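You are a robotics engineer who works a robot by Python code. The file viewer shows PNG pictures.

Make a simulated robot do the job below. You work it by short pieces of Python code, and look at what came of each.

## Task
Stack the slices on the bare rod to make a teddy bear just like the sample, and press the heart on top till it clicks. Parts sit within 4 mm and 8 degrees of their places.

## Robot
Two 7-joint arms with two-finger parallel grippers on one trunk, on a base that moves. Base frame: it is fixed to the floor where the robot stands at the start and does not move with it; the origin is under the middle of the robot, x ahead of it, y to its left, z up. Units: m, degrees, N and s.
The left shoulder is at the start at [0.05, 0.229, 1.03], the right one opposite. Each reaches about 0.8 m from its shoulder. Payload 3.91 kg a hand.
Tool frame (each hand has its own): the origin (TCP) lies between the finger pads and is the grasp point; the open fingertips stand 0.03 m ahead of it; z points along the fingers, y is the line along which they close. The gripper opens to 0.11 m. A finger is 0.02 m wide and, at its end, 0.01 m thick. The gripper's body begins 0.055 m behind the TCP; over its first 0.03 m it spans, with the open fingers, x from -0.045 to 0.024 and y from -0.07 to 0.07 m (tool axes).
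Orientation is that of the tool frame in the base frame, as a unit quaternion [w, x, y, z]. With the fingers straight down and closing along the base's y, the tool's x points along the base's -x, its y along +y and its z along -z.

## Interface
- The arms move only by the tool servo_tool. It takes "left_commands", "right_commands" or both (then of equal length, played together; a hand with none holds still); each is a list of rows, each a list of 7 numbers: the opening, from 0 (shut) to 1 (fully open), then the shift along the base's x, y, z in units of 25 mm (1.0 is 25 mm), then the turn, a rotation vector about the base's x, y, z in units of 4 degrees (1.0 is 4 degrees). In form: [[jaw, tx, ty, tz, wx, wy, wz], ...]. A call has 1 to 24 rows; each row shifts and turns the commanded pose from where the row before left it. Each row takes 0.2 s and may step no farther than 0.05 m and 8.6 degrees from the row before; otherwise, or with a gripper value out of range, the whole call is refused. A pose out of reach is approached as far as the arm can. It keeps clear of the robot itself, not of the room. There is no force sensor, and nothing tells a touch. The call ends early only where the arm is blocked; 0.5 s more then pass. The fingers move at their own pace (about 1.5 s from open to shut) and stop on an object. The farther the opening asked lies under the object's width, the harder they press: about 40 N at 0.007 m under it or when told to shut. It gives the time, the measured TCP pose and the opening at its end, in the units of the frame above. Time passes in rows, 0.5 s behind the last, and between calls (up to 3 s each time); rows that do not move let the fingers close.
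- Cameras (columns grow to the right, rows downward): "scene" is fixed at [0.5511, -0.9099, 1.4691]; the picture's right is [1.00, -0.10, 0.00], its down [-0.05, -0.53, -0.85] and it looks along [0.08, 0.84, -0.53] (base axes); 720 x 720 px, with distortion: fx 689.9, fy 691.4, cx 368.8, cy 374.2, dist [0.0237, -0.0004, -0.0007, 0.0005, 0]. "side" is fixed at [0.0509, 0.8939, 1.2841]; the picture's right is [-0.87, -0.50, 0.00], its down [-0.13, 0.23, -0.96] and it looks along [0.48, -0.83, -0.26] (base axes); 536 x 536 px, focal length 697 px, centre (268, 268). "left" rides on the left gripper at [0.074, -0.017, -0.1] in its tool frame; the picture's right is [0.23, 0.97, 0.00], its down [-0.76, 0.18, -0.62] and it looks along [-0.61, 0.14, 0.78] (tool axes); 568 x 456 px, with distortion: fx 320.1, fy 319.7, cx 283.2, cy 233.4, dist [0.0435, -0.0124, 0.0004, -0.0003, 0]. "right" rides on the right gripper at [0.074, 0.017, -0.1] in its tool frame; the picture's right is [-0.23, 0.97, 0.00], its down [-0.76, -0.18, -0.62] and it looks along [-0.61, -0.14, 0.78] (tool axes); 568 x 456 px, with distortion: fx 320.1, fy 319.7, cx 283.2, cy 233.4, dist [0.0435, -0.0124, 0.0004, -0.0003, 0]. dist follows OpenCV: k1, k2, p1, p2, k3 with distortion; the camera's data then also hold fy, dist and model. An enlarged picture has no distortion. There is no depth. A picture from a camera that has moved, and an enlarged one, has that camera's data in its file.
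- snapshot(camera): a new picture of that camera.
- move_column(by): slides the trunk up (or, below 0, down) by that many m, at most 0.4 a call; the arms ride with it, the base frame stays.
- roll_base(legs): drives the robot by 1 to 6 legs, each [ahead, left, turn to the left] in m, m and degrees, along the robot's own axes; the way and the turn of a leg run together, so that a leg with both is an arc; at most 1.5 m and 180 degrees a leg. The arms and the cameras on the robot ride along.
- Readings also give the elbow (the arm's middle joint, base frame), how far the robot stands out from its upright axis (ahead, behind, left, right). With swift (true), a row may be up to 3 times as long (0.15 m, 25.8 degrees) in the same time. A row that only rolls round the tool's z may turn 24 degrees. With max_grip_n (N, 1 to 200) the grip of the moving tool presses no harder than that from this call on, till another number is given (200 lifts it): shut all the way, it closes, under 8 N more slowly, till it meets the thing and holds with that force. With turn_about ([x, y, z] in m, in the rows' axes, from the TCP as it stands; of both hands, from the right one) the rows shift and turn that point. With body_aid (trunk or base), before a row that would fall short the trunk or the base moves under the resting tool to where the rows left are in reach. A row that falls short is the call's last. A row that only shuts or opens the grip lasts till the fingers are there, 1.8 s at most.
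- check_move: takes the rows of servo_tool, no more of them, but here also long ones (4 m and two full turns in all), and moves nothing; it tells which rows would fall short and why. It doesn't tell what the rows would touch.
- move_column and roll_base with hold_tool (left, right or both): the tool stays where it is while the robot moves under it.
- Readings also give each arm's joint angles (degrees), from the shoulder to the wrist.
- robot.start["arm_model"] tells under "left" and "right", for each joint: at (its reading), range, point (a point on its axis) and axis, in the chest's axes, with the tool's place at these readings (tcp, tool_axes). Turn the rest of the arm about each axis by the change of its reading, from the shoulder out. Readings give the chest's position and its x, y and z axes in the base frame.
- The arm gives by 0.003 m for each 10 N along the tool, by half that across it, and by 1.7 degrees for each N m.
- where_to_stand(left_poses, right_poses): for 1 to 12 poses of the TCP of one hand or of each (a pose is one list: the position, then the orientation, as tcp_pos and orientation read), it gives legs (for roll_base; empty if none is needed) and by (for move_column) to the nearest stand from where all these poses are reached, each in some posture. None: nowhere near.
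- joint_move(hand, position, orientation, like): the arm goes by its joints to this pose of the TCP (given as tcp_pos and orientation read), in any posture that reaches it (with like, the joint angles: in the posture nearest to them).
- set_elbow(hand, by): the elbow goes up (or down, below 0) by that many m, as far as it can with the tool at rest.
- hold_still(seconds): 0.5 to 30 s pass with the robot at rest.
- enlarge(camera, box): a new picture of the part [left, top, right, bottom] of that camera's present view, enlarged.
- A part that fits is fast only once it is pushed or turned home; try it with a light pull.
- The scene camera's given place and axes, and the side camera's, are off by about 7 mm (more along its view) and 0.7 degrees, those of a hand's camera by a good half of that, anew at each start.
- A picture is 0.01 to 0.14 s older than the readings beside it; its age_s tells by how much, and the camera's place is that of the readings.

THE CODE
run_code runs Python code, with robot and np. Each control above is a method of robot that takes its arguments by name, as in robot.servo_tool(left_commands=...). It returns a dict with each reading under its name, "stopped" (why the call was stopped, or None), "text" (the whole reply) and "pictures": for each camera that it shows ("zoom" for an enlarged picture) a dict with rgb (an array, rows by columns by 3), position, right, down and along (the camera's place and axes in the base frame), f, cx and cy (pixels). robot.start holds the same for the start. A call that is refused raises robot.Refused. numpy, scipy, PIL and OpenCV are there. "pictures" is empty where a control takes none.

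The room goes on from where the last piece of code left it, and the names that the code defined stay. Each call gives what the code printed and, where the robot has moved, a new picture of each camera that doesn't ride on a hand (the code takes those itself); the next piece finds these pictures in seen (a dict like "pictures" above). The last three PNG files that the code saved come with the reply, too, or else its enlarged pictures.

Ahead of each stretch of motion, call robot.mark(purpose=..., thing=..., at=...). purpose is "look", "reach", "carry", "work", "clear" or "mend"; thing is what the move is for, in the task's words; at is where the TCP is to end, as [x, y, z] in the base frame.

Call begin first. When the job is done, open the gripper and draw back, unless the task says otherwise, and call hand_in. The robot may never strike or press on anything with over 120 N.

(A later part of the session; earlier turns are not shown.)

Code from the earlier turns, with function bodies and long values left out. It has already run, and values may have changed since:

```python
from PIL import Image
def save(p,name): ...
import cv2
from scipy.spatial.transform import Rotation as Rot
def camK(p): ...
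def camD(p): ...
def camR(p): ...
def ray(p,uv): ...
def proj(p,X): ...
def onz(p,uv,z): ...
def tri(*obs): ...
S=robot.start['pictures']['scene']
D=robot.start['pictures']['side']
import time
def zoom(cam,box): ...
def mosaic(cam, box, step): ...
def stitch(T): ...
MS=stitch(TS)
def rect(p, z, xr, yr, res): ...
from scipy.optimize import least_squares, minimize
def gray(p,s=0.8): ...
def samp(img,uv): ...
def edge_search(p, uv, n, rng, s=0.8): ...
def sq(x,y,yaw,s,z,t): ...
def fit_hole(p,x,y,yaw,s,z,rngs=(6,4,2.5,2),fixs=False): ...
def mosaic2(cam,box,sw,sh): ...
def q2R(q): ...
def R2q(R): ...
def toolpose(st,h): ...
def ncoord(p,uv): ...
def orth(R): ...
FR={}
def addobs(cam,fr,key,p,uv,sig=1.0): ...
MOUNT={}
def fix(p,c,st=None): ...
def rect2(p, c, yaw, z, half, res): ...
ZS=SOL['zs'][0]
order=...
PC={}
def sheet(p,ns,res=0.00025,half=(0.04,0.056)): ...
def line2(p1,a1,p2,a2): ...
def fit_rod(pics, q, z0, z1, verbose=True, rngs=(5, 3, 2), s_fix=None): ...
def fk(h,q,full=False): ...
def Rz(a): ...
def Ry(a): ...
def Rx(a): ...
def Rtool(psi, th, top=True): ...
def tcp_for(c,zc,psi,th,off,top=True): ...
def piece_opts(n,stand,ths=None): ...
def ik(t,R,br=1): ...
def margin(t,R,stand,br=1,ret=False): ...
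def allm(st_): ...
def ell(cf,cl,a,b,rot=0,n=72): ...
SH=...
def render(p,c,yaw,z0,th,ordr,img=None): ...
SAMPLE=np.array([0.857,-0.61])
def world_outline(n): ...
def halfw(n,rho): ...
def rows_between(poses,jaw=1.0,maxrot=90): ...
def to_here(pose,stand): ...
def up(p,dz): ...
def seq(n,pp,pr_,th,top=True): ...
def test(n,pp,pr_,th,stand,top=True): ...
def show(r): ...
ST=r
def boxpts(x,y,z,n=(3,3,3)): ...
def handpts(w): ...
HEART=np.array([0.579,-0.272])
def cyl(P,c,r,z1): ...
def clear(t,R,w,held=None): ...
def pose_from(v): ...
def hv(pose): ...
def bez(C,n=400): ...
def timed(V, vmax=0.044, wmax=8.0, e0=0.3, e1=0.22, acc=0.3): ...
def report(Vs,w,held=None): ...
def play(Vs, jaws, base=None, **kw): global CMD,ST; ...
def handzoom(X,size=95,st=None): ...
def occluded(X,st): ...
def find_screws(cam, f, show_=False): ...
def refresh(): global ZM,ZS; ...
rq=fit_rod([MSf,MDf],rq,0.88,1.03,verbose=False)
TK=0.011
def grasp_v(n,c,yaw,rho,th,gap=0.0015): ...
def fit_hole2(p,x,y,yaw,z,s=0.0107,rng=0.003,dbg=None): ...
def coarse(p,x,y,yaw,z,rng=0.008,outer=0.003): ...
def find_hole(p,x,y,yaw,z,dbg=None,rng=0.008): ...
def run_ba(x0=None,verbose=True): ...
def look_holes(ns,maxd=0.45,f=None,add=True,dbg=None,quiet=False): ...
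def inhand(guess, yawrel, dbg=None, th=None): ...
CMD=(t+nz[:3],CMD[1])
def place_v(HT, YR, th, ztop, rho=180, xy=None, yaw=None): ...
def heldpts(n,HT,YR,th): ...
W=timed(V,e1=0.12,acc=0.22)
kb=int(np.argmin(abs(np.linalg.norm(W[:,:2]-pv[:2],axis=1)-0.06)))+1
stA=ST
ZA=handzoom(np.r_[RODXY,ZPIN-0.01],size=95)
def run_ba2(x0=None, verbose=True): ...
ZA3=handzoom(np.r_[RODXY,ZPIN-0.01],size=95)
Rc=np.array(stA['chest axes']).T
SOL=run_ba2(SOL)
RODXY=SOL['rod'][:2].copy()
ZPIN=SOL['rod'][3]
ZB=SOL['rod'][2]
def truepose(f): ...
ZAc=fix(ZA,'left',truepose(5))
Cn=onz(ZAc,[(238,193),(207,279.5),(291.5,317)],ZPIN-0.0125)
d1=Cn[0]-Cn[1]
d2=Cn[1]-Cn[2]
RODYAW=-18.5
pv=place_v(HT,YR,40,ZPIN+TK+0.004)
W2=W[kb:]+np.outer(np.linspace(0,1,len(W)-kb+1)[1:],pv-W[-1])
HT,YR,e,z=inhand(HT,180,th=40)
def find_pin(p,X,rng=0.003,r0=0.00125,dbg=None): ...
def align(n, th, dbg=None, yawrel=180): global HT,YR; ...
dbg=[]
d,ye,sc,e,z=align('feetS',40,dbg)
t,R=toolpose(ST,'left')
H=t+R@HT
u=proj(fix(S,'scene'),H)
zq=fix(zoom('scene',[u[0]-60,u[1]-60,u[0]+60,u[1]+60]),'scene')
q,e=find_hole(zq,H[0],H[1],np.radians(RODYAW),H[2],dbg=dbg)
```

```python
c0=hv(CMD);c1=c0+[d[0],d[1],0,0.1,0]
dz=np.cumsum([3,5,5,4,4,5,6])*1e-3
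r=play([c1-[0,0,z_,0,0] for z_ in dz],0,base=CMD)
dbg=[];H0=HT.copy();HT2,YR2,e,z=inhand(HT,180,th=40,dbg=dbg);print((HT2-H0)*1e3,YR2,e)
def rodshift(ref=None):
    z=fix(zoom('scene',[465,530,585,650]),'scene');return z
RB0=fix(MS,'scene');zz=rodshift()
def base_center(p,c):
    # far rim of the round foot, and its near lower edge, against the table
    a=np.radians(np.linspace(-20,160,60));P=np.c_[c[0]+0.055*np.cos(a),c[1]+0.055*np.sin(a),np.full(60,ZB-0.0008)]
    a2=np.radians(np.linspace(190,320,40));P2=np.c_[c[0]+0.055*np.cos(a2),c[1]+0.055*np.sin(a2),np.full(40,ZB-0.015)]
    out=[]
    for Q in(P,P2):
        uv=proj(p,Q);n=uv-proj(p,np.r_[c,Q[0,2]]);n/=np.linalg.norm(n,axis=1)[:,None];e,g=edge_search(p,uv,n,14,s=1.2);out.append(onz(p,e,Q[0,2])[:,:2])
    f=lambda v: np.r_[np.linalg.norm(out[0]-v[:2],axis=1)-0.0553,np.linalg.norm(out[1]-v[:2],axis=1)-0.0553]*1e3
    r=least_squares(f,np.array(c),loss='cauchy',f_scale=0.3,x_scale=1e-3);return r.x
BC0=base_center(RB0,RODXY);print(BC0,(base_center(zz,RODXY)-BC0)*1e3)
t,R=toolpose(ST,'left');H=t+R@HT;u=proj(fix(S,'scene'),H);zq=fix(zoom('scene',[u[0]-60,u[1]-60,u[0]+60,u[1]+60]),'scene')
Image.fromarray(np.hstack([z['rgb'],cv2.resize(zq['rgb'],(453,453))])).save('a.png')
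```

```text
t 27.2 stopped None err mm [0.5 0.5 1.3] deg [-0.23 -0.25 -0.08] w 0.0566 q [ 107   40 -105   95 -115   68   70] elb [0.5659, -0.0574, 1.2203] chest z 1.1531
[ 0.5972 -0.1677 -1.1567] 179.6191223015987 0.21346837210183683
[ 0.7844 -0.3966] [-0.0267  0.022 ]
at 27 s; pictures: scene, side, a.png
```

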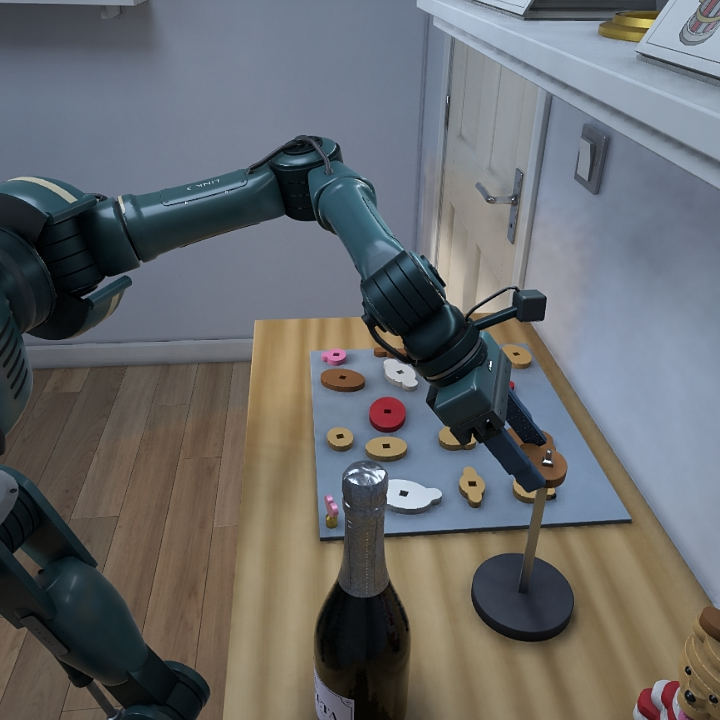

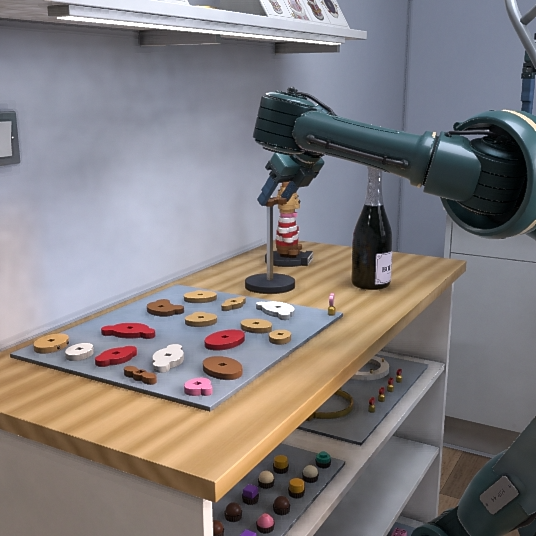

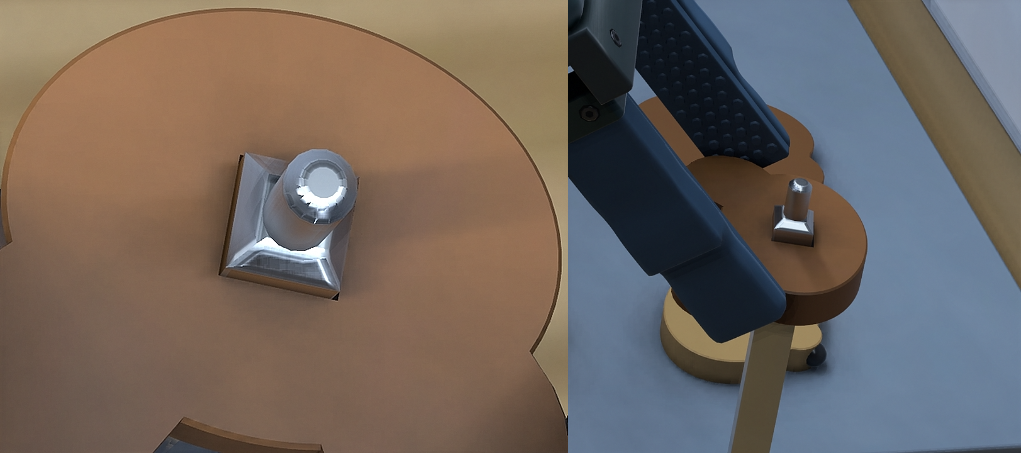

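```python
t,R=toolpose(ST,'left');cam=t+R@MOUNT['left'][0]
u=proj(fix(S,'scene'),cam);zq=fix(zoom('scene',[u[0]-60,u[1]-60,u[0]+60,u[1]+60]),'scene');im=zq['rgb'].copy()
Rc=MOUNT['left'][1];B=(boxpts((-.02,.02),(-.015,.015),(-.027,0.002),(2,2,2))@Rc+[0.074,-0.017,-0.1])@R.T+t
for v in proj(zq,B): cv2.circle(im,tuple(int(a) for a in v),4,(0,255,0),-1)
save(dict(rgb=im),'a.png')
c0=hv(CMD);zend=place_v(HT,YR,40,ZB+TK+0.0006)[2];cE=c0.copy();cE[2]=zend
W=timed(bez([c0,cE]),vmax=0.02,e0=.4,e1=.1,acc=.25);report(W,0.057);print(np.diff(W[:,2]))
print(robot.check_move(left_commands=rows_between([CMD]+[pose_from(v) for v in W]))['text'])
```

```text
clearance {'rod': 0.01, 'bottle': 0.062, 'sample': 0.14, 'heart': 0.098, 'wall': 0.194, 'shelf': 0.109, 'mat': 0.01} rows 12
[-0.0123 -0.017  -0.0189 -0.0189 -0.0189 -0.0189 -0.0189 -0.0161 -0.0114 -0.0066 -0.0019]
every row is in reach
at 27 s; pictures: scene, side, a.png
```

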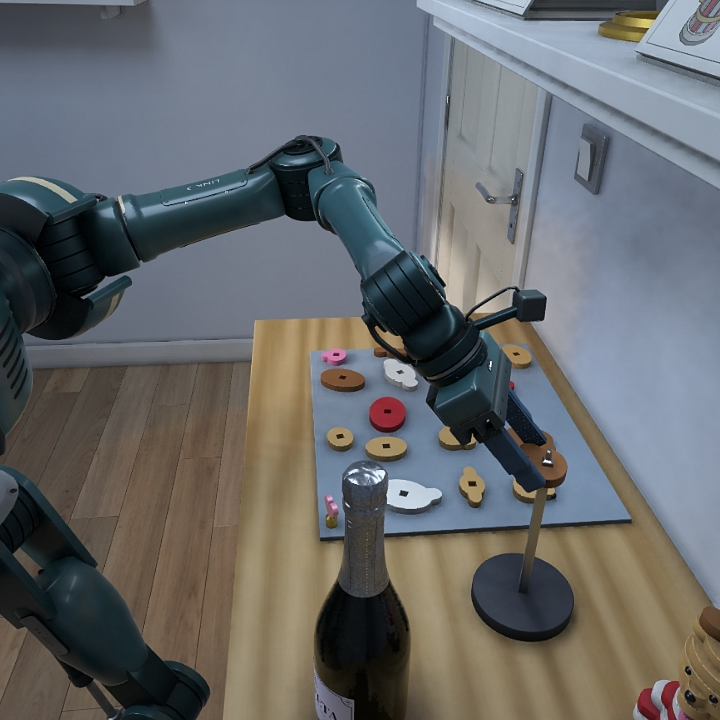

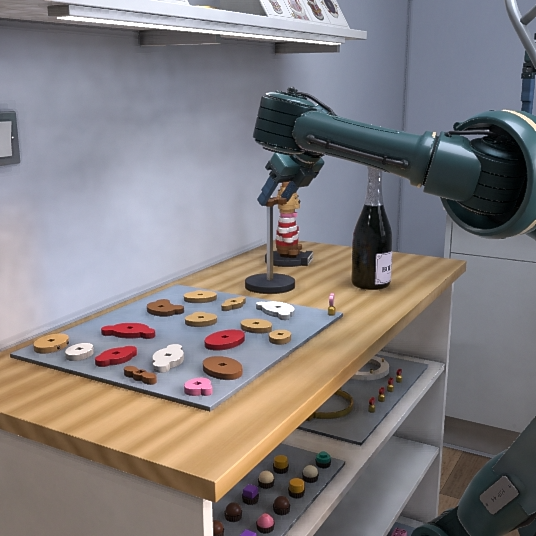

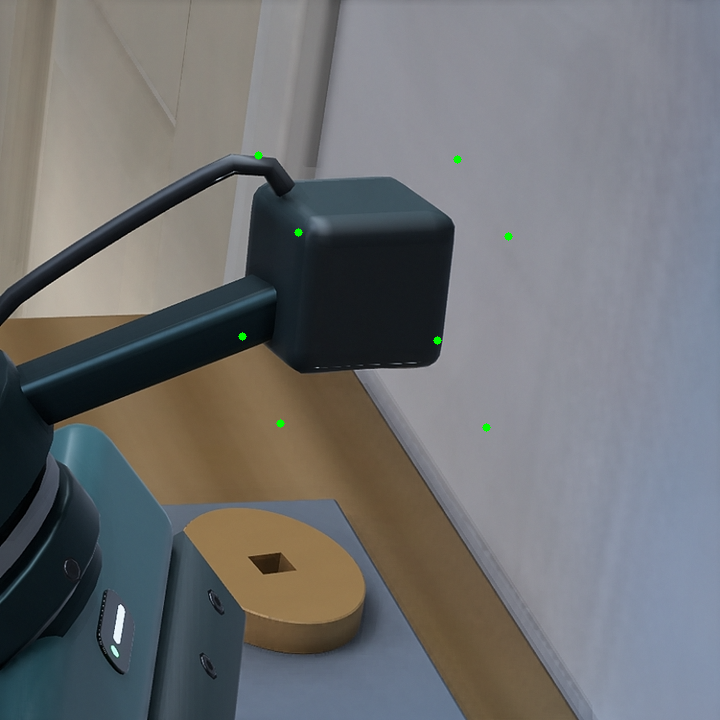

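```python
W=timed(bez([c0,cE]),vmax=0.016,e0=.4,e1=.12,acc=.25)
r=play(W,0,base=CMD)
zz=rodshift();print('foot shift',(base_center(zz,RODXY)-BC0)*1e3)
z=fix(zoom('left',[130,20,470,293]),'left',ST)
u=proj(fix(D,'side'),np.r_[RODXY,ZB+0.03]);zd=zoom('side',[u[0]-45,u[1]-45,u[0]+45,u[1]+45])
Image.fromarray(np.hstack([z['rgb'],cv2.resize(zz['rgb'],(z['rgb'].shape[0],)*2),cv2.resize(zd['rgb'],(z['rgb'].shape[0],)*2)])).save('a.png')
```

```text
t 30.3 stopped None err mm [0.1 0.  1. ] deg [-0.23 -0.25 -0.08] w 0.0566 q [  90   36 -112   91 -134   55   84] elb [0.5774, -0.0785, 1.1438] chest z 1.1535
foot shift [ 1.0702 -1.538 ]
at 30 s; pictures: scene, side, a.png
```

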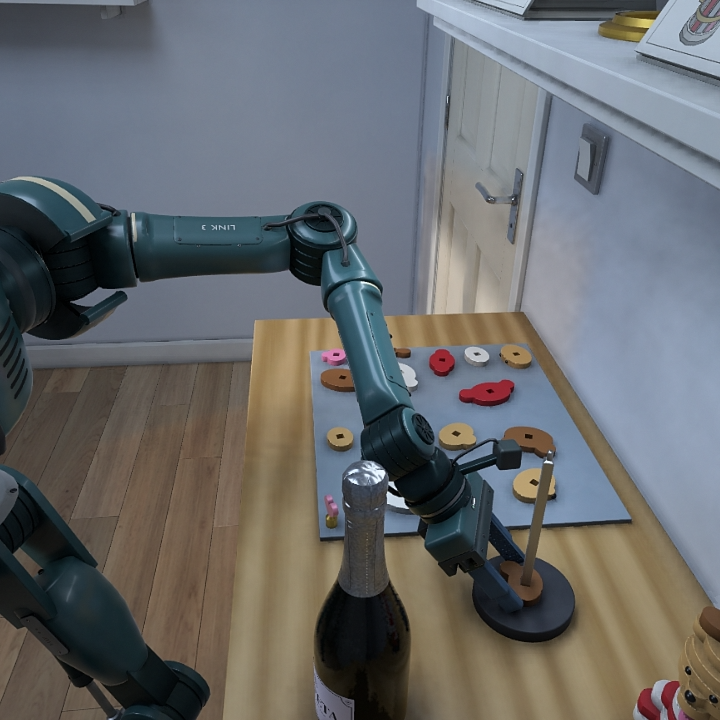

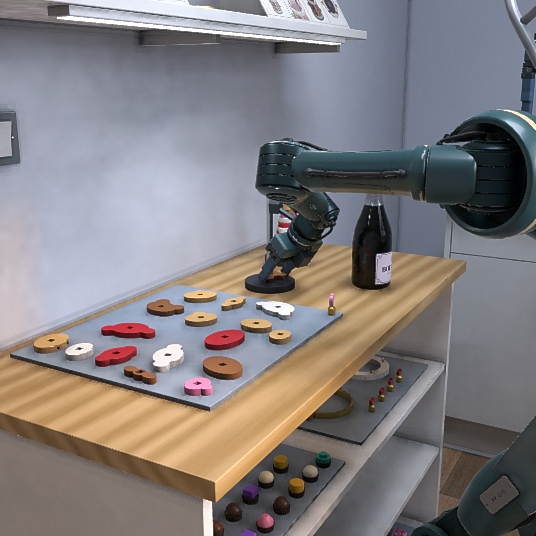

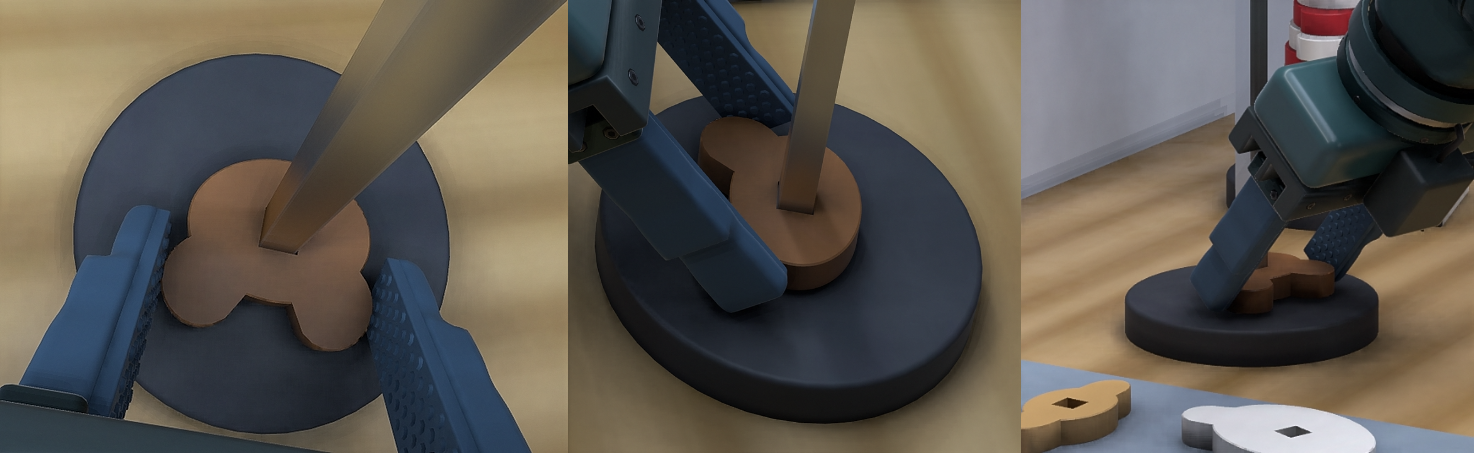

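```python
from math import comb
def handpts(w):
    P=[]
    for s in(1,-1):
        P+=[boxpts((-.01,.01),(s*w/2,s*(w/2+.0105)),(0,.03),(3,2,4)),boxpts((-.012,.012),(s*w/2,s*(w/2+.016)),(-.055,0),(2,2,6))]
    P+=[boxpts((-.024,.024),(-.072,.072),(-.085,-.055),(2,17,2)),boxpts((-.046,.024),(-.06,.06),(-.125,-.075),(3,7,2))]
    Rc=MOUNT['left'][1];P+=[boxpts((-.017,.014),(-.014,.014),(-.026,0.001),(4,3,2))@Rc+[0.074,-0.017,-0.1]]
    a=np.linspace(0,2*np.pi,12,endpoint=False)
    for z,rr in((-.14,.045),(-.19,.06),(-.235,.04)): P+=[np.c_[rr*np.cos(a),rr*np.sin(a),np.full(12,z)]]
    return np.vstack(P)
def Rtools(V):
    p=np.radians(V[:,3]);t=np.radians(V[:,4]);cp,sp,ct,st=np.cos(p),np.sin(p),np.cos(t),np.sin(t);z=np.zeros(len(V))
    return np.stack([np.stack([cp*ct,sp,cp*st],-1),np.stack([sp*ct,-cp,sp*st],-1),np.stack([st,z,-ct],-1)],1)
assert np.allclose(Rtools(np.array([[0,0,0,33.,41]]))[0],Rtool(33,41))
def cylv(P,c,r,z1):
    d=np.hypot(P[...,0]-c[0],P[...,1]-c[1])-r;h=P[...,2]-z1
    return np.where((d>0)&(h>0),np.hypot(d,h),np.maximum(d,h)).min(1)
def clearv(V,Ps,nst,heart=True):
    P=np.einsum('nij,nkj->nki',Rtools(V),Ps)+V[:,None,:3]
    o=dict(rod=cylv(P,RODXY,0.007,ZPIN),stack=cylv(P,RODXY,0.056,ZB+min(nst,7)*TK),
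      head=cylv(P,RODXY,0.038,ZB+nst*TK),
      bottle=np.minimum(cylv(P,[0.593,-0.513],0.02,1.14),cylv(P,[0.593,-0.513],0.048,1.02)),sample=cylv(P,SAMPLE,0.056,1.09),
      wall=0.99-P[...,0].max(1),shelf=np.maximum(0.745-P[...,0],1.362-P[...,2]).min(1),mat=P[...,2].min(1)-ZS)
    if heart: o['heart']=cylv(P,HEART,0.014,0.892)
    return o
MARG=dict(rod=0.028,stack=0.018,head=0.018,bottle=0.045,sample=0.04,wall=0.03,shelf=0.035,mat=0.022,heart=0.025)
def plan(c0,c1,out,inn,w0,w1,nst,held=None,heart=True,verbose=True):
    c0=np.array(c0);c1=np.array(c1);out=np.r_[out,0,0];inn=np.r_[inn,0,0];N=36
    ws=np.interp(np.linspace(0,1,N),[0,.15,.6,1],[w0,w0,w1,w1])
    Ps=np.array([np.vstack([handpts(w)]+([held] if held is not None else [])) for w in ws])
    def ctrl(x):
        a=c0+out;b=c1+inn;sc=np.array([.05,.05,.05,20,0])
        return [c0,a,a+(b-a)/3+np.r_[x[:4],0]*sc,a+2*(b-a)/3+np.r_[x[4:],0]*sc,b,c1]
    e=clearv(np.array([c0,c1]),Ps[[0,-1]],nst,heart)
    def cost(x,ret=False):
        V=bez(ctrl(x),N);o=clearv(V,Ps,nst,heart);d=np.diff(V,axis=0)
        s=np.r_[0,np.cumsum(np.linalg.norm(d[:,:3],axis=1))];pen=0;worst={}
        for k in o:
            m=np.minimum(MARG[k],np.minimum(e[k][0]+0.35*s,e[k][1]+0.35*(s[-1]-s)))
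            v=np.maximum(0,m-o[k]);pen+=(v**2).sum();worst[k]=(round(float(o[k].min()),3),round(float(v.max()),3))
        if ret: return worst
        return np.sqrt((np.linalg.norm(d[:,:3],axis=1)/.044)**2+(d[:,3]/8)**2).sum()+2e4*pen+0.15*(x**2).sum()
    best=min((minimize(cost,x0,method='BFGS',options=dict(eps=1e-3,maxiter=25)) for x0 in(np.zeros(8),np.array([-.7,0,.7,0,-.7,0,.7,0]))),key=lambda r:r.fun)
    if verbose: print('  clearance (min, shortfall):',{k:v for k,v in cost(best.x,True).items() if v[0]<0.06})
    return bez(ctrl(best.x)),max(v[1] for v in cost(best.x,True).values())
def reach_ok(Vs):
    Vs=list(Vs);step=int(np.ceil(len(Vs)/23));P=[CMD]+[pose_from(v) for v in Vs[step-1::step]]+[pose_from(Vs[-1])]
    tx=robot.check_move(left_commands=rows_between(P))['text']
    if tx!='every row is in reach': print(tx)
    return tx=='every row is in reach'
GR=dict(feetS=(0,180,40),feetL=(0,180,38),brel=(0,180,45),redel=(0,180,45),whbig=(0,180,42),redarm=(0,180,43),wharm=(0,180,45),
  redsh=(0,180,35),whel=(0,180,35),pink=(0,180,35),tanS=(0,180,35),snout=(0,90,35),nose=(0,90,35),eyes=(0,180,35),tanel=(0,180,35),tears=(0,180,35),bears=(0,180,35))
GR['brel']=(180,180,45)
def gpose(n,c=None,yaw=None):
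    flip,rho,th=GR[n];return grasp_v(n,PC[n]['c'] if c is None else c,(PC[n]['yaw'] if yaw is None else yaw)+np.radians(flip),rho,th,gap=0.0016)
def gopen(n):
    rho=GR[n][1];P=np.vstack(SH[n])[:,1 if rho==180 else 0];return min(0.11,2*abs(P).max()+0.014)
for n in order[1:]: print(n,gpose(n)[3].round(1),round(gopen(n),3),end=' | ')
def unit(psi): return np.array([np.cos(np.radians(psi)),np.sin(np.radians(psi)),0])
def plan_reach(n,wrel):
    k=order.index(n);c0=hv(CMD);hov=gpose(n)+[0,0,0.026,0,0]
    V,bad=plan(c0,hov,-0.045*unit(c0[3])+[0,0,0.03],[0,0,0.025],wrel,gopen(n),k)
    return timed(V,e0=.25,e1=.15,acc=.27),bad
RODXY=RODXY+base_center(zz,RODXY)-BC0;RODXY0=SOL['rod'][:2].copy();print(RODXY)
t0=time.time();W,bad=plan_reach('feetL',0.068);print(time.time()-t0,len(W));print(W[::2]);print(reach_ok(list(W)+[gpose('feetL')]))
```

```text
feetL 71.7 0.092 | brel 67.6 0.09 | redel -9.2 0.096 | whbig -113.3 0.11 | redarm -71.5 0.11 | wharm -159.3 0.108 | redsh -11.4 0.09 | whel 11.7 0.068 | pink -8.6 0.056 | tanS 11.6 0.06 | snout 45.0 0.078 | nose 42.3 0.074 | eyes 10.0 0.082 | tanel -87.7 0.074 | tears -3.6 0.086 | bears -97.3 0.08 | [ 0.7855 -0.398 ]
  clearance (min, shortfall): {'rod': (0.014, 0.001), 'stack': (-0.01, 0.0), 'head': (-0.004, 0.0), 'bottle': (0.057, 0.0), 'mat': (-0.002, 0.0)}
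9.087833404541016 15
[[  0.7502  -0.3839   0.8926 -17.8455  39.9893]
 [  0.7298  -0.3493   0.9096  -8.4307  39.745 ]
 [  0.739   -0.3047   0.9171   7.3219  39.3664]
 [  0.7626  -0.2646   0.9202  23.0749  39.0104]
 [  0.7929  -0.2268   0.9215  38.8283  38.6706]
 [  0.8261  -0.1906   0.9209  54.582   38.3435]
 [  0.8535  -0.1615   0.9159  67.579   38.0816]
 [  0.8617  -0.1523   0.9053  71.7084  38.    ]]
True
at 30 s; pictures: scene, side
```

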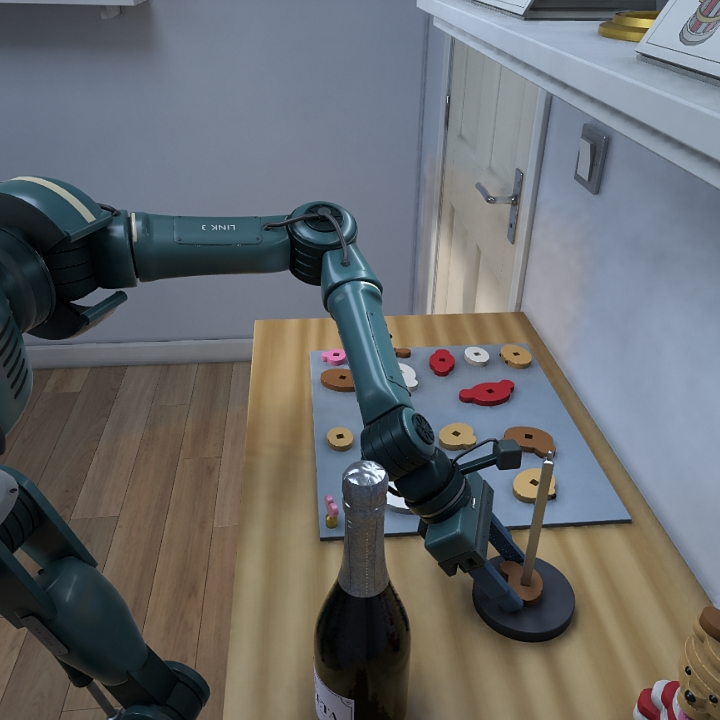

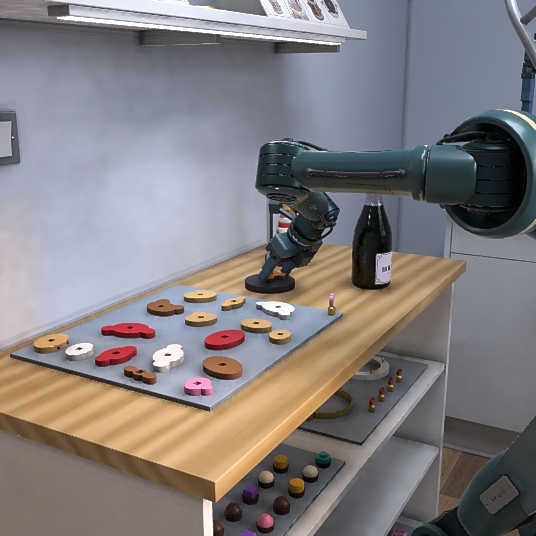

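```python
GR['wharm']=(180,180,45)
def stackpts(nst):
    P=[]
    for k in range(max(0,nst-6),nst):
        Q=np.vstack([e[::4] for e in SH[order[k]]])@Rz(np.radians(RODYAW+180))[:2,:2].T+RODXY
        P.append(np.c_[Q,np.full(len(Q),ZB+(k+1)*TK)])
        if k==nst-1: P.append(np.c_[Q,np.full(len(Q),ZB+(k+.4)*TK)])
    return np.vstack(P)
def fingerdist(V,ws,Q):
    L=np.einsum('nji,nkj->nki',Rtools(V),Q[None]-V[:,None,:3]);w=ws[:,None];y=abs(L[...,1])
    def bd(dx,dy,dz): return np.sqrt(np.maximum(dx,0)**2+np.maximum(dy,0)**2+np.maximum(dz,0)**2)+np.minimum(np.maximum(np.maximum(dx,dy),dz),0)
    f=bd(abs(L[...,0])-.011,abs(y-w/2-.007)-.007,abs(L[...,2]+.0125)-.0425)
    b=bd(abs(L[...,0]+.011)-.035,y-.072,abs(L[...,2]+.09)-.035)
    return np.minimum(f,b).min(1)
def plan(c0,c1,out,inn,w0,w1,nst,held=None,heart=True,verbose=True):
    c0=np.array(c0);c1=np.array(c1);out=np.r_[out,0,0];inn=np.r_[inn,0,0];N=34;U=np.linspace(0,1,N)**1.35
    ws=np.interp(U,[0,.15,.6,1],[w0,w0,w1,w1]);Q=stackpts(nst)
    Ps=np.array([np.vstack([handpts(w)]+([held] if held is not None else [])) for w in ws])
    Bm=np.stack([comb(6,i)*U**i*(1-U)**(6-i) for i in range(7)],1)
    def ctrl(x):
        a=c0+out;b=c1+inn;sc=np.array([.05,.05,.05,20,0])
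        return np.array([c0,c0+.55*out,a,a+(b-a)/3+np.r_[x[:4],0]*sc,a+2*(b-a)/3+np.r_[x[4:],0]*sc,b,c1])
    def cl(V,Ps,ws):
        P=Ps@np.transpose(Rtools(V),(0,2,1))+V[:,None,:3]
        o=dict(rod=cylv(P,RODXY,0.007,ZPIN),bottle=np.minimum(cylv(P,[0.593,-0.513],0.02,1.14),cylv(P,[0.593,-0.513],0.048,1.02)),sample=cylv(P,SAMPLE,0.056,1.09),
          wall=0.99-P[...,0].max(1),shelf=np.maximum(0.745-P[...,0],1.362-P[...,2]).min(1),mat=P[...,2].min(1)-ZS)
        if held is None: o['stack']=fingerdist(V,ws,Q)
        else: o['stack']=np.minimum(cylv(P,RODXY,0.056,ZB+min(nst,7)*TK),cylv(P,RODXY,0.038,ZB+nst*TK))
        if heart: o['heart']=cylv(P,HEART,0.014,0.892)
        return o
    e=cl(np.array([c0,c1]),Ps[[0,-1]],ws[[0,-1]])
    def cost(x,ret=False):
        V=Bm@ctrl(x);o=cl(V,Ps,ws);d=np.diff(V,axis=0)
        s=np.r_[0,np.cumsum(np.linalg.norm(d[:,:3],axis=1))];pen=0;worst={}
        for k in o:
            m=np.minimum(MARG[k],np.minimum(e[k][0]+0.3*s,e[k][1]+0.35*(s[-1]-s)))
            v=np.maximum(0,m-o[k]);pen+=(v**2).sum();worst[k]=(round(float(o[k].min()),3),round(float(v.max()),3))
        if ret: return worst
        return np.sqrt((np.linalg.norm(d[:,:3],axis=1)/.044)**2+(d[:,3]/8)**2).sum()+2e4*pen+0.15*(x**2).sum()
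    best=min((minimize(cost,x0,method='BFGS',options=dict(eps=1e-3,maxiter=18)) for x0 in(np.zeros(8),np.array([-.7,0,.7,0,-.7,0,.7,0]))),key=lambda r:r.fun)
    wv=cost(best.x,True)
    if verbose: print('  clearance (min, shortfall):',{k:v for k,v in wv.items() if v[0]<0.06})
    return bez(ctrl(best.x)),max(v[1] for v in wv.values())
LABEL=dict(feetS='slice 1 (small brown, feet)',feetL='slice 2 (large brown, feet)',brel='slice 3 (brown oval)',redel='slice 4 (red oval)',whbig='slice 5 (large white, arms)',redarm='slice 6 (red, arms)',wharm='slice 7 (white, arms)',redsh='slice 8 (red, shoulders)',whel='slice 9 (white oval)',pink='slice 10 (pink collar)',tanS='slice 11 (small tan oval)',snout='slice 12 (tan, snout)',nose='slice 13 (tan, nose)',eyes='slice 14 (tan, eyes)',tanel='slice 15 (tan oval)',tears='slice 16 (tan, ears)',bears='slice 17 (brown ears)')
def fl(v): return [float(a) for a in v[:3]]
def playall(W,jaws,**kw):
    jaws=np.broadcast_to(jaws,len(W));i=0
    while i<len(W):
        m=len(W)-i if len(W)-i<=24 else min(24,len(W)-i-4)
        r=play(W[i:i+m],jaws[i:i+m],base=CMD,**kw);i+=m
        if r['stopped']: raise RuntimeError('stopped: '+r['text'])
    return r
def check_on_mat(n):
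    # where the fixed cameras see this slice now
    out=[]
    for cam,p0,sz in(('scene',S,60),('side',D,45)):
        X=np.r_[PC[n]['c'],ZS];u=proj(fix(p0,cam),X);Wd=720 if cam=='scene' else 536
        x0=np.clip(u[0]-sz,0,Wd-2*sz);y0=np.clip(u[1]-sz,0,Wd-2*sz);z=fix(zoom(cam,[x0,y0,int(x0)+2*sz,int(y0)+2*sz]),cam)
        q,e=fit_hole(z,X[0],X[1],PC[n]['yaw'],0.0106,ZS,rngs=(5,3,2));out.append((cam,((q[:2]-X[:2])*1e3).round(1),round(float(e),2)))
    print('  on mat',n,out)
def release_and_reach(prev,n):
    k=order.index(n);wrel=min(0.11,gopen(prev)+0.002);c0=hv(CMD);hov=gpose(n)+[0,0,0.026,0,0]
    check_on_mat(n)
    V,bad=plan(c0,hov,-0.04*unit(c0[3])+[0,0,0.045],[0,0,0.025],wrel,gopen(n),k)
    W=timed(V,e0=.3,e1=.15,acc=.27)
    assert bad<0.006,bad
    assert reach_ok(list(W)+[gpose(n)])
    robot.mark(purpose='clear',thing=LABEL[prev],at=fl(c0));play([c0],wrel,base=CMD)
    robot.mark(purpose='reach',thing=LABEL[n],at=fl(gpose(n)))
    playall(W,np.interp(np.linspace(0,1,len(W)),[0,.25,.7,1],[wrel,wrel,gopen(n),gopen(n)]))
def rodnow():
    global RODXY
    z=rodshift();RODXY=RODXY0+base_center(z,RODXY)-BC0;print('  rod foot now',(RODXY*1e3).round(2),'total shift',((RODXY-RODXY0)*1e3).round(2));return z
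def panel(*ims,h=400):
    ims=[i['rgb'] if isinstance(i,dict) else i for i in ims]
    Image.fromarray(np.hstack([cv2.resize(i,(int(i.shape[1]*h/i.shape[0]),h),interpolation=cv2.INTER_AREA) for i in ims])).save('a.png')
release_and_reach('feetS','feetL')
f,o=look_holes(order[1:],maxd=0.3);zz=rodnow()
panel(robot.snapshot(camera='left')['pictures']['left'],zz)
```

```text
on mat feetL [('scene', array([-0. ,  0.1]), 0.05), ('side', array([ 0. , -0.1]), 0.13)]
  clearance (min, shortfall): {'rod': (0.014, 0.001), 'bottle': (0.056, 0.0), 'mat': (-0.002, 0.0), 'stack': (0.007, 0.003)}
t 30.9 stopped None err mm [-0.  0.  1.] deg [-0.23 -0.25 -0.08] w 0.0736 q [  90   36 -112   91 -134   55   84] elb [0.5774, -0.0785, 1.1438] chest z 1.1535
t 34.3 stopped None err mm [-0.7  0.6 -0.5] deg [0.23 0.09 0.17] w 0.0924 q [  85   31 -104   42 -116   90  112] elb [0.5755, -0.1094, 1.124] chest z 1.1521
   feetL d mm [-0.12  0.38] dyaw -0.15 s 10.661 e 0.004 True
   snout d mm [0.14 0.09] dyaw 0.17 s 10.676 e 0.004 True
  rod foot now [ 785.37 -397.35] total shift [ 0.91 -0.89]
at 34 s; pictures: scene, side, a.png
```

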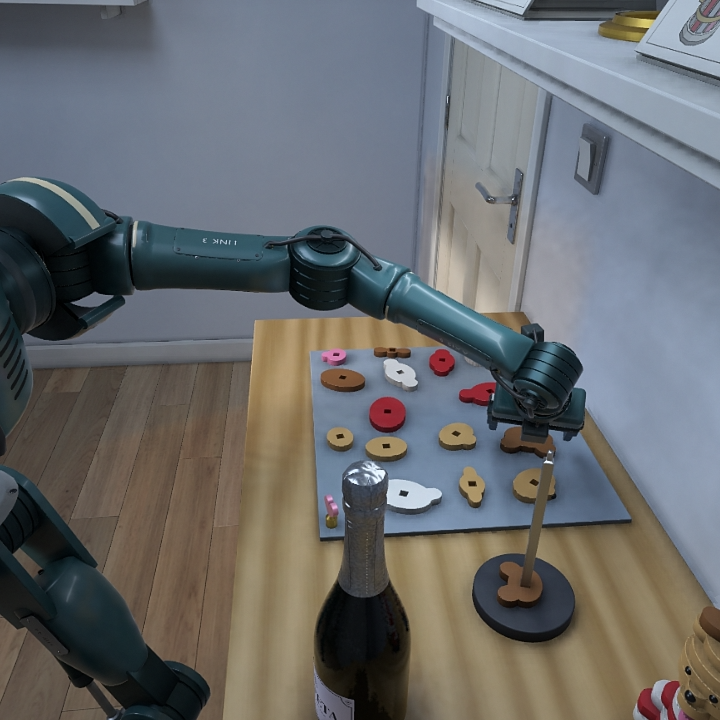

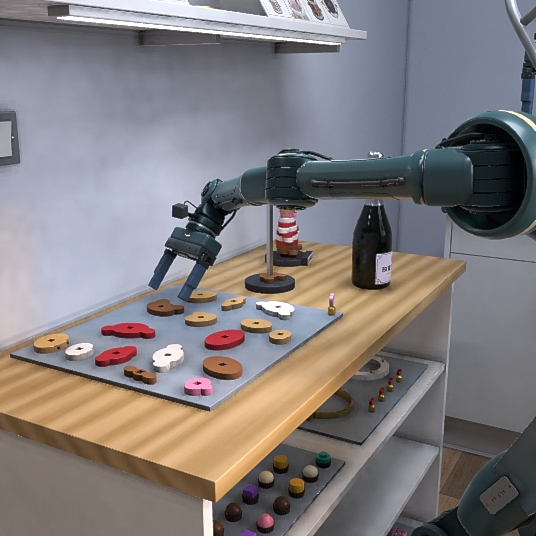

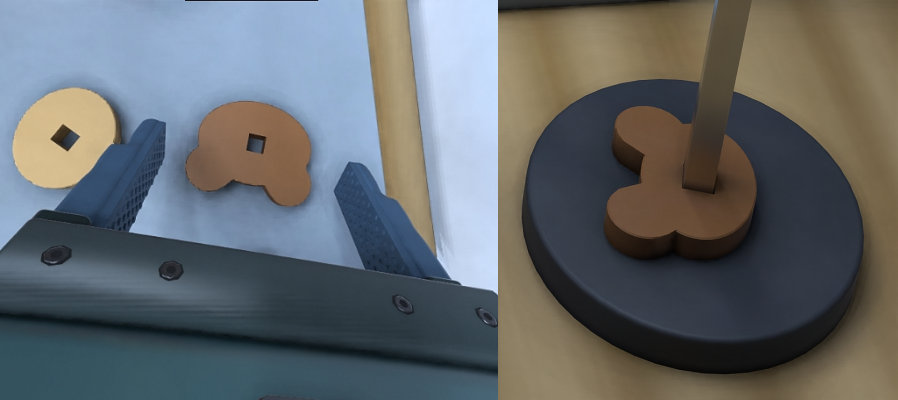

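```python
def pick(n):
    global HT,YR,PITCH
    flip,rho,th=GR[n];t,R=toolpose(ST,'left');X=np.r_[PC[n]['c'],ZS]
    z=handzoom(X,size=110);q,e=find_hole(z,X[0],X[1],PC[n]['yaw'],ZS)
    assert e<0.03 and abs(q[3]-0.0107)<0.0002,(q,e)
    H=np.r_[q[:2],ZS];H=z['position']+(H-z['position'])*SOL['hs'][0]/q[3]
    print('  hole seen off by',((H-X)*1e3).round(2),'yaw %.2f'%np.degrees(q[2]-PC[n]['yaw']))
    assert np.linalg.norm((H-X)[:2])<0.004
    c0=hv(CMD);v=hv((t,R));gv=gpose(n,H[:2],q[2]);gv[2]+=H[2]-ZS
    gv[:3]+=CMD[0]-t;gv[3]=c0[3]+(gv[3]-v[3]+180)%360-180
    W=[c0+(gv-c0)*np.array([a,a,b,a,a]) for a,b in((.5,.25),(.9,.58),(1,.85),(1,.97),(1,1))]
    w=gopen(n);r=play(W+[gv],[w]*4+[w-0.004,0],base=CMD,max_grip_n=22)
    t,R=toolpose(ST,'left');g=gpose(n);HT,YR,e,z=inhand(Rtool(g[3],th).T@(X-g[:3]),-rho,th=th)
    YR%=360;print('  in hand',(HT*1e3).round(2),'yaw %.2f'%YR,'e %.3f'%e,'corner over bottom %.1f'%((Rtool(0,th)@([-.01,0,.03]-HT))[2]*1e3+TK*1e3))
    assert e<0.03 and abs(r['left_gripper_width']-(2*abs(np.vstack(SH[n])[:,1 if rho==180 else 0]).max()-0.0015))<0.0035
    return fix(zoom('left',[100,40,480,345]),'left',ST)
BIAS=np.array([0.0007,0.0])
def carry(n):
    k=order.index(n);flip,rho,th=GR[n];rodnow()
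    pv=place_v(HT,YR,th,ZPIN+TK+0.004,xy=RODXY+BIAS);c0=hv(CMD)
    if pv[3]-c0[3]>200: pv[3]-=360
    V,bad=plan(c0,pv,[0,0,0.06],[0,0,0.042],ST['left_gripper_width'],ST['left_gripper_width'],k,held=heldpts(n,HT,YR,th))
    W=timed(V,e0=.3,e1=.1,acc=.22);end=pv.copy();end[2]-=ZPIN+0.004-ZB-k*TK
    o=clearv(bez([pv,end],12),np.array([handpts(ST['left_gripper_width'])]*12),0);print('  on the way down',{a:round(float(b.min()),3) for a,b in o.items() if a in('rod','bottle','sample','shelf','heart','wall')})
    assert bad<0.006 and o['rod'].min()>0.004,bad
    assert reach_ok(list(W)+[(pv+end)/2,end])
    robot.mark(purpose='carry',thing=LABEL[n],at=fl(end))
    playall(W,0)
    dbg=[];res=align(n,th,dbg,yawrel=YR);return res,dbg
za=pick('feetL');(d,ye,sc,e,z),dbg=carry('feetL');panel(za,z,dbg[1])
```

```text
hole seen off by [-0.02  0.45 -0.44] yaw -0.15
t 36.9 stopped None err mm [0.2 0.7 1.1] deg [ 0.24 -0.03 -0.16] w 0.0766 q [  82   29 -104   38 -116   86  112] elb [0.5752, -0.1195, 1.1084] chest z 1.1521
  in hand [11.58 -0.42 36.25] yaw 180.73 e 0.003 corner over bottom 2.6
  rod foot now [ 785.36 -397.34] total shift [ 0.89 -0.88]
  clearance (min, shortfall): {'rod': (0.012, 0.001), 'mat': (-0.012, 0.0)}
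  on the way down {'rod': 0.012, 'bottle': 0.061, 'sample': 0.135, 'wall': 0.193, 'shelf': 0.086, 'heart': 0.111}
t 40.5 stopped None err mm [-0.9 -1.  -0. ] deg [-0.18 -0.24 -0.18] w 0.0765 q [ 106   39  -97   92 -111   74   63] elb [0.5681, -0.0601, 1.2167] chest z 1.1521
  in hand [11.57 -0.42 36.22] yaw 180.70 e 0.007 | pin-hole mm [-2.33  2.91] score 0.05 yaw err 0.21 bottom over pin 4.2 pin at [ 782.9 -395.6]
at 40 s; pictures: scene, side, a.png
```

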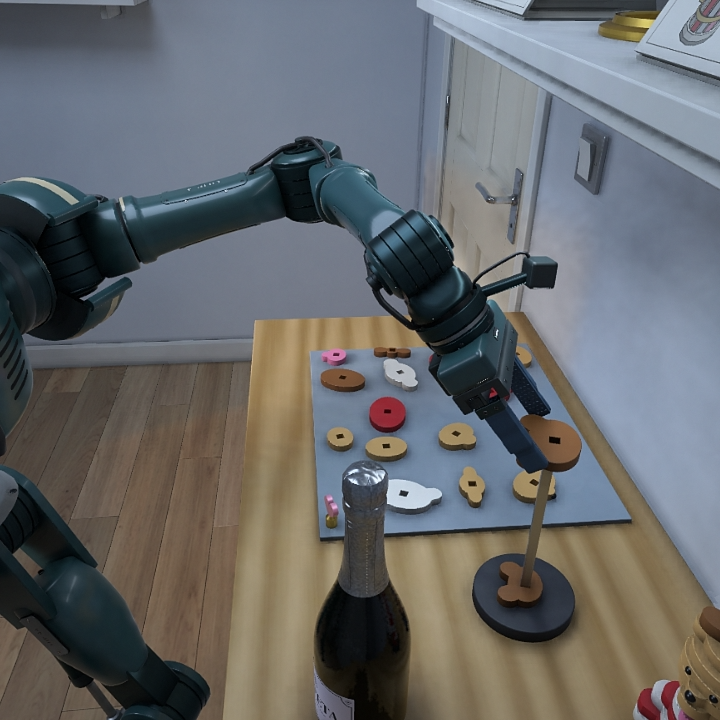

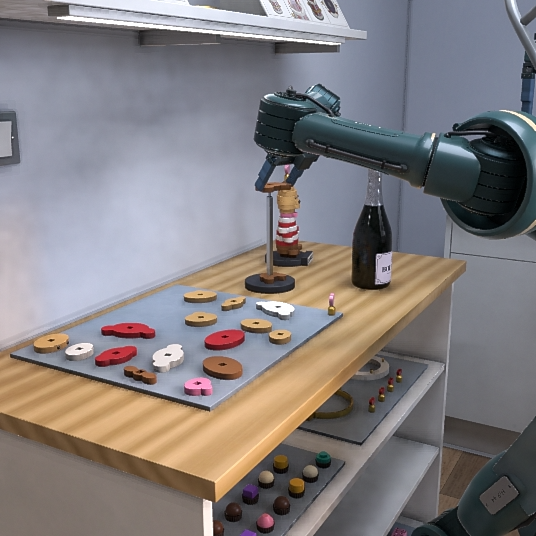

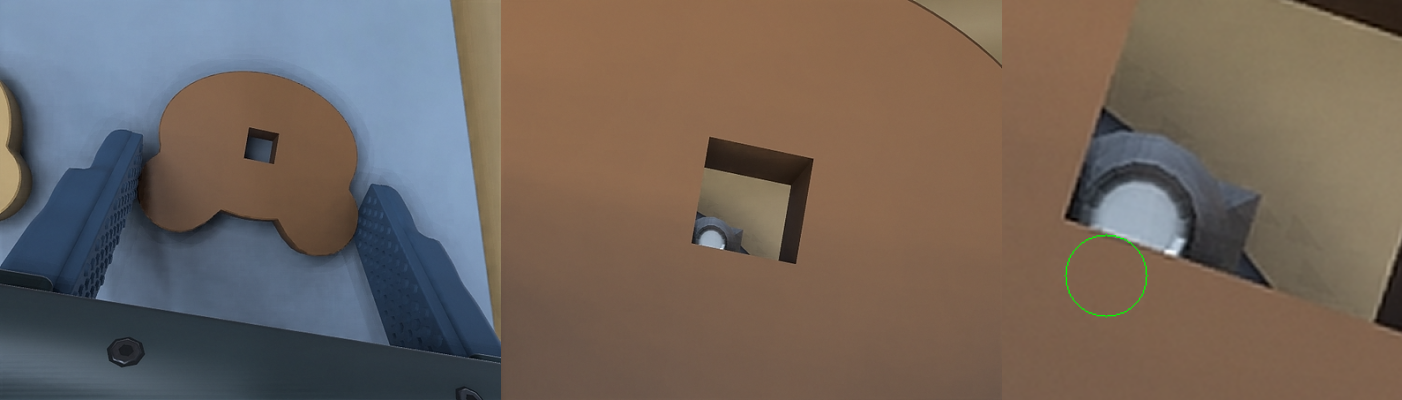

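```python
def find_pin(p,X,poly=None,rng=0.004,r0=0.00125,dbg=None):
    res=0.00004;half=rng+0.002
    im=rect2(p,X[:2],0,X[2],(half,half),res).astype(np.float32);g=cv2.GaussianBlur(im,(0,0),1.5).mean(-1);N=len(g);c=(N-1)/2
    M=np.ones_like(g)
    if poly is not None:
        Q=onz(p,proj(p,poly),X[2]);M=np.zeros_like(g);cv2.fillPoly(M,[np.c_[c-(Q[:,1]-X[1])/res,c-(Q[:,0]-X[0])/res].astype(np.int32)],1);M=cv2.erode(M,np.ones((13,13)))
    gx=cv2.Sobel(g,cv2.CV_32F,1,0)/8*M;gy=cv2.Sobel(g,cv2.CV_32F,0,1)/8*M;mag=np.hypot(gx,gy);w=np.minimum(mag,2.5)/(mag+1e-6)**2
    m=int(0.002/res);a=np.arange(-m,m+1);B,A=np.meshgrid(a,a);rr=np.hypot(A,B)*res+1e-9
    F=lambda I,K: cv2.filter2D(I.astype(np.float32),-1,K.astype(np.float32))
    ux=B*res/rr;uy=A*res/rr;s=0
    for r_,wt in((r0,1),(0.00175,0.5)):
        ring=np.exp(-((rr-r_)/0.00008)**2);ring*=wt/ring.sum()
        s=s+F(gx*gx*w,ring*(ux*ux-uy*uy*.5))+F(gy*gy*w,ring*(uy*uy-ux*ux*.5))+3*F(gx*gy*w,ring*ux*uy)
    inn=(rr<r0-0.00025).astype(float);s-=1.2*F(np.minimum(mag,2.5),inn/inn.sum())
    s[:m]=s[-m:]=-9;s[:,:m]=s[:,-m:]=-9
    i,j=np.unravel_index(s.argmax(),s.shape)
    if dbg is not None:
        o=im.clip(0,255).astype(np.uint8).copy();cv2.circle(o,(int(j),int(i)),int(r0/res),(0,255,0),1);dbg.append(o)
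    return np.array([X[0]+(c-i)*res,X[1]+(c-j)*res,X[2]]),s.max()
def align(n,th,dbg=None,yawrel=180):
    global HT,YR
    HT,YR,e,z=inhand(HT,yawrel,th=th,dbg=dbg);YR%=360
    t,R=toolpose(ST,'left');t=np.r_[t[:2],0.5*(t[2]+CMD[0][2])];zz=fix(z,'left',(t,R));H=t+R@HT
    Rl=R@Rtool(0,th).T;a=np.radians(YR+45+90*np.arange(4));poly=H+np.c_[np.cos(a),np.sin(a),0*a]@Rl.T*0.0107/2**.5
    ctr=onz(zz,proj(zz,H-[0,0,0.005]),ZPIN)
    P,sc=find_pin(zz,ctr,poly,dbg=dbg)
    Hb=H+Rl@[0,0,-TK]
    d=P[:2]-Hb[:2];yawerr=(RODYAW+180-(hv((t,R))[3]+YR)+180)%360-180
    print('  in hand',(HT*1e3).round(2),'yaw %.2f'%YR,'e %.3f'%e,'| pin-hole mm',(d*1e3).round(2),'score %.2f'%sc,'yaw err %.2f'%yawerr,'bottom over pin %.1f'%((Hb[2]-ZPIN)*1e3),'pin-rod',((P[:2]-RODXY)*1e3).round(1))
    return d,yawerr,sc,e,z
dbg=[];d,ye,sc,e,z=align('feetL',38,dbg,YR)
def scene_hole():
    t,R=toolpose(ST,'left');H=t+R@HT;u=proj(fix(S,'scene'),H);zq=fix(zoom('scene',[u[0]-60,u[1]-60,u[0]+60,u[1]+60]),'scene')
    q,e=find_hole(zq,H[0],H[1],np.radians(RODYAW),H[2]);print('  scene: rod-hole',((RODXY-q[:2])*1e3).round(2),'yaw %.1f e %.3f'%(np.degrees(q[2]),e));return zq
zq=scene_hole()
u=proj(fix(D,'side'),np.r_[RODXY,ZPIN]);zd=zoom('side',[u[0]-30,u[1]-50,u[0]+60,u[1]+40])
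panel(dbg[1],zq,zd,h=500)
```

```text
in hand [11.56 -0.42 36.24] yaw 180.71 e 0.005 | pin-hole mm [-0.73  1.86] score 1.19 yaw err 0.21 bottom over pin 4.1 pin-rod [-0.9  0.7]
  scene: rod-hole [-0.84  2.44] yaw -18.5 e 0.013
at 40 s; pictures: a.png
```

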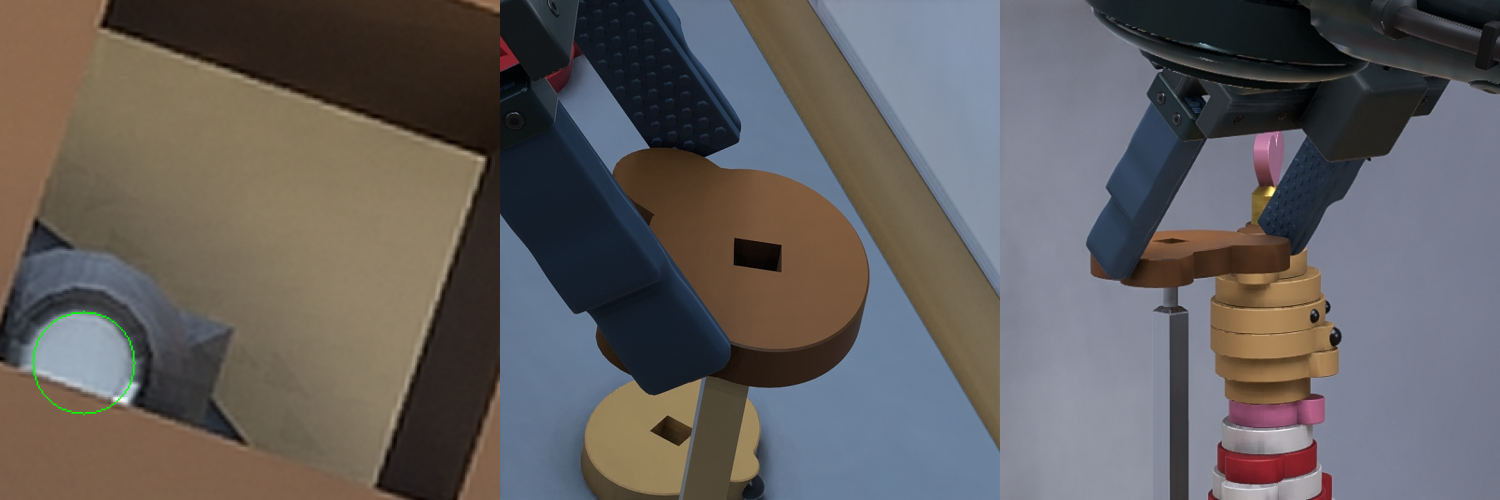

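```python
ZSH=fix(zd,'side')
c0=hv(CMD);c1=c0+[d[0],d[1]+0.0001,0,ye,0]
r=play([c1-[0,0,z_,0,0] for z_ in np.cumsum([2,5,5])*1e-3],0,base=CMD)
dbg=[];d,ye,sc,e,z=align('feetL',38,dbg,YR);zq=scene_hole()
panel(z,dbg[1])
```

```text
t 41.5 stopped None err mm [-1.4 -1.1 -0. ] deg [-0.01 -0.12 -0.09] w 0.0765 q [ 105   40  -97   93 -112   73   64] elb [0.5666, -0.0591, 1.2132] chest z 1.1521
  in hand [11.55 -0.42 36.27] yaw 180.71 e 0.005 | pin-hole mm [1.02 0.3 ] score 2.78 yaw err -0.10 bottom over pin -8.0 pin-rod [-0.3  1.2]
  scene: rod-hole [0.67 0.2 ] yaw -18.5 e 0.019
at 41 s; pictures: scene, side, a.png
```

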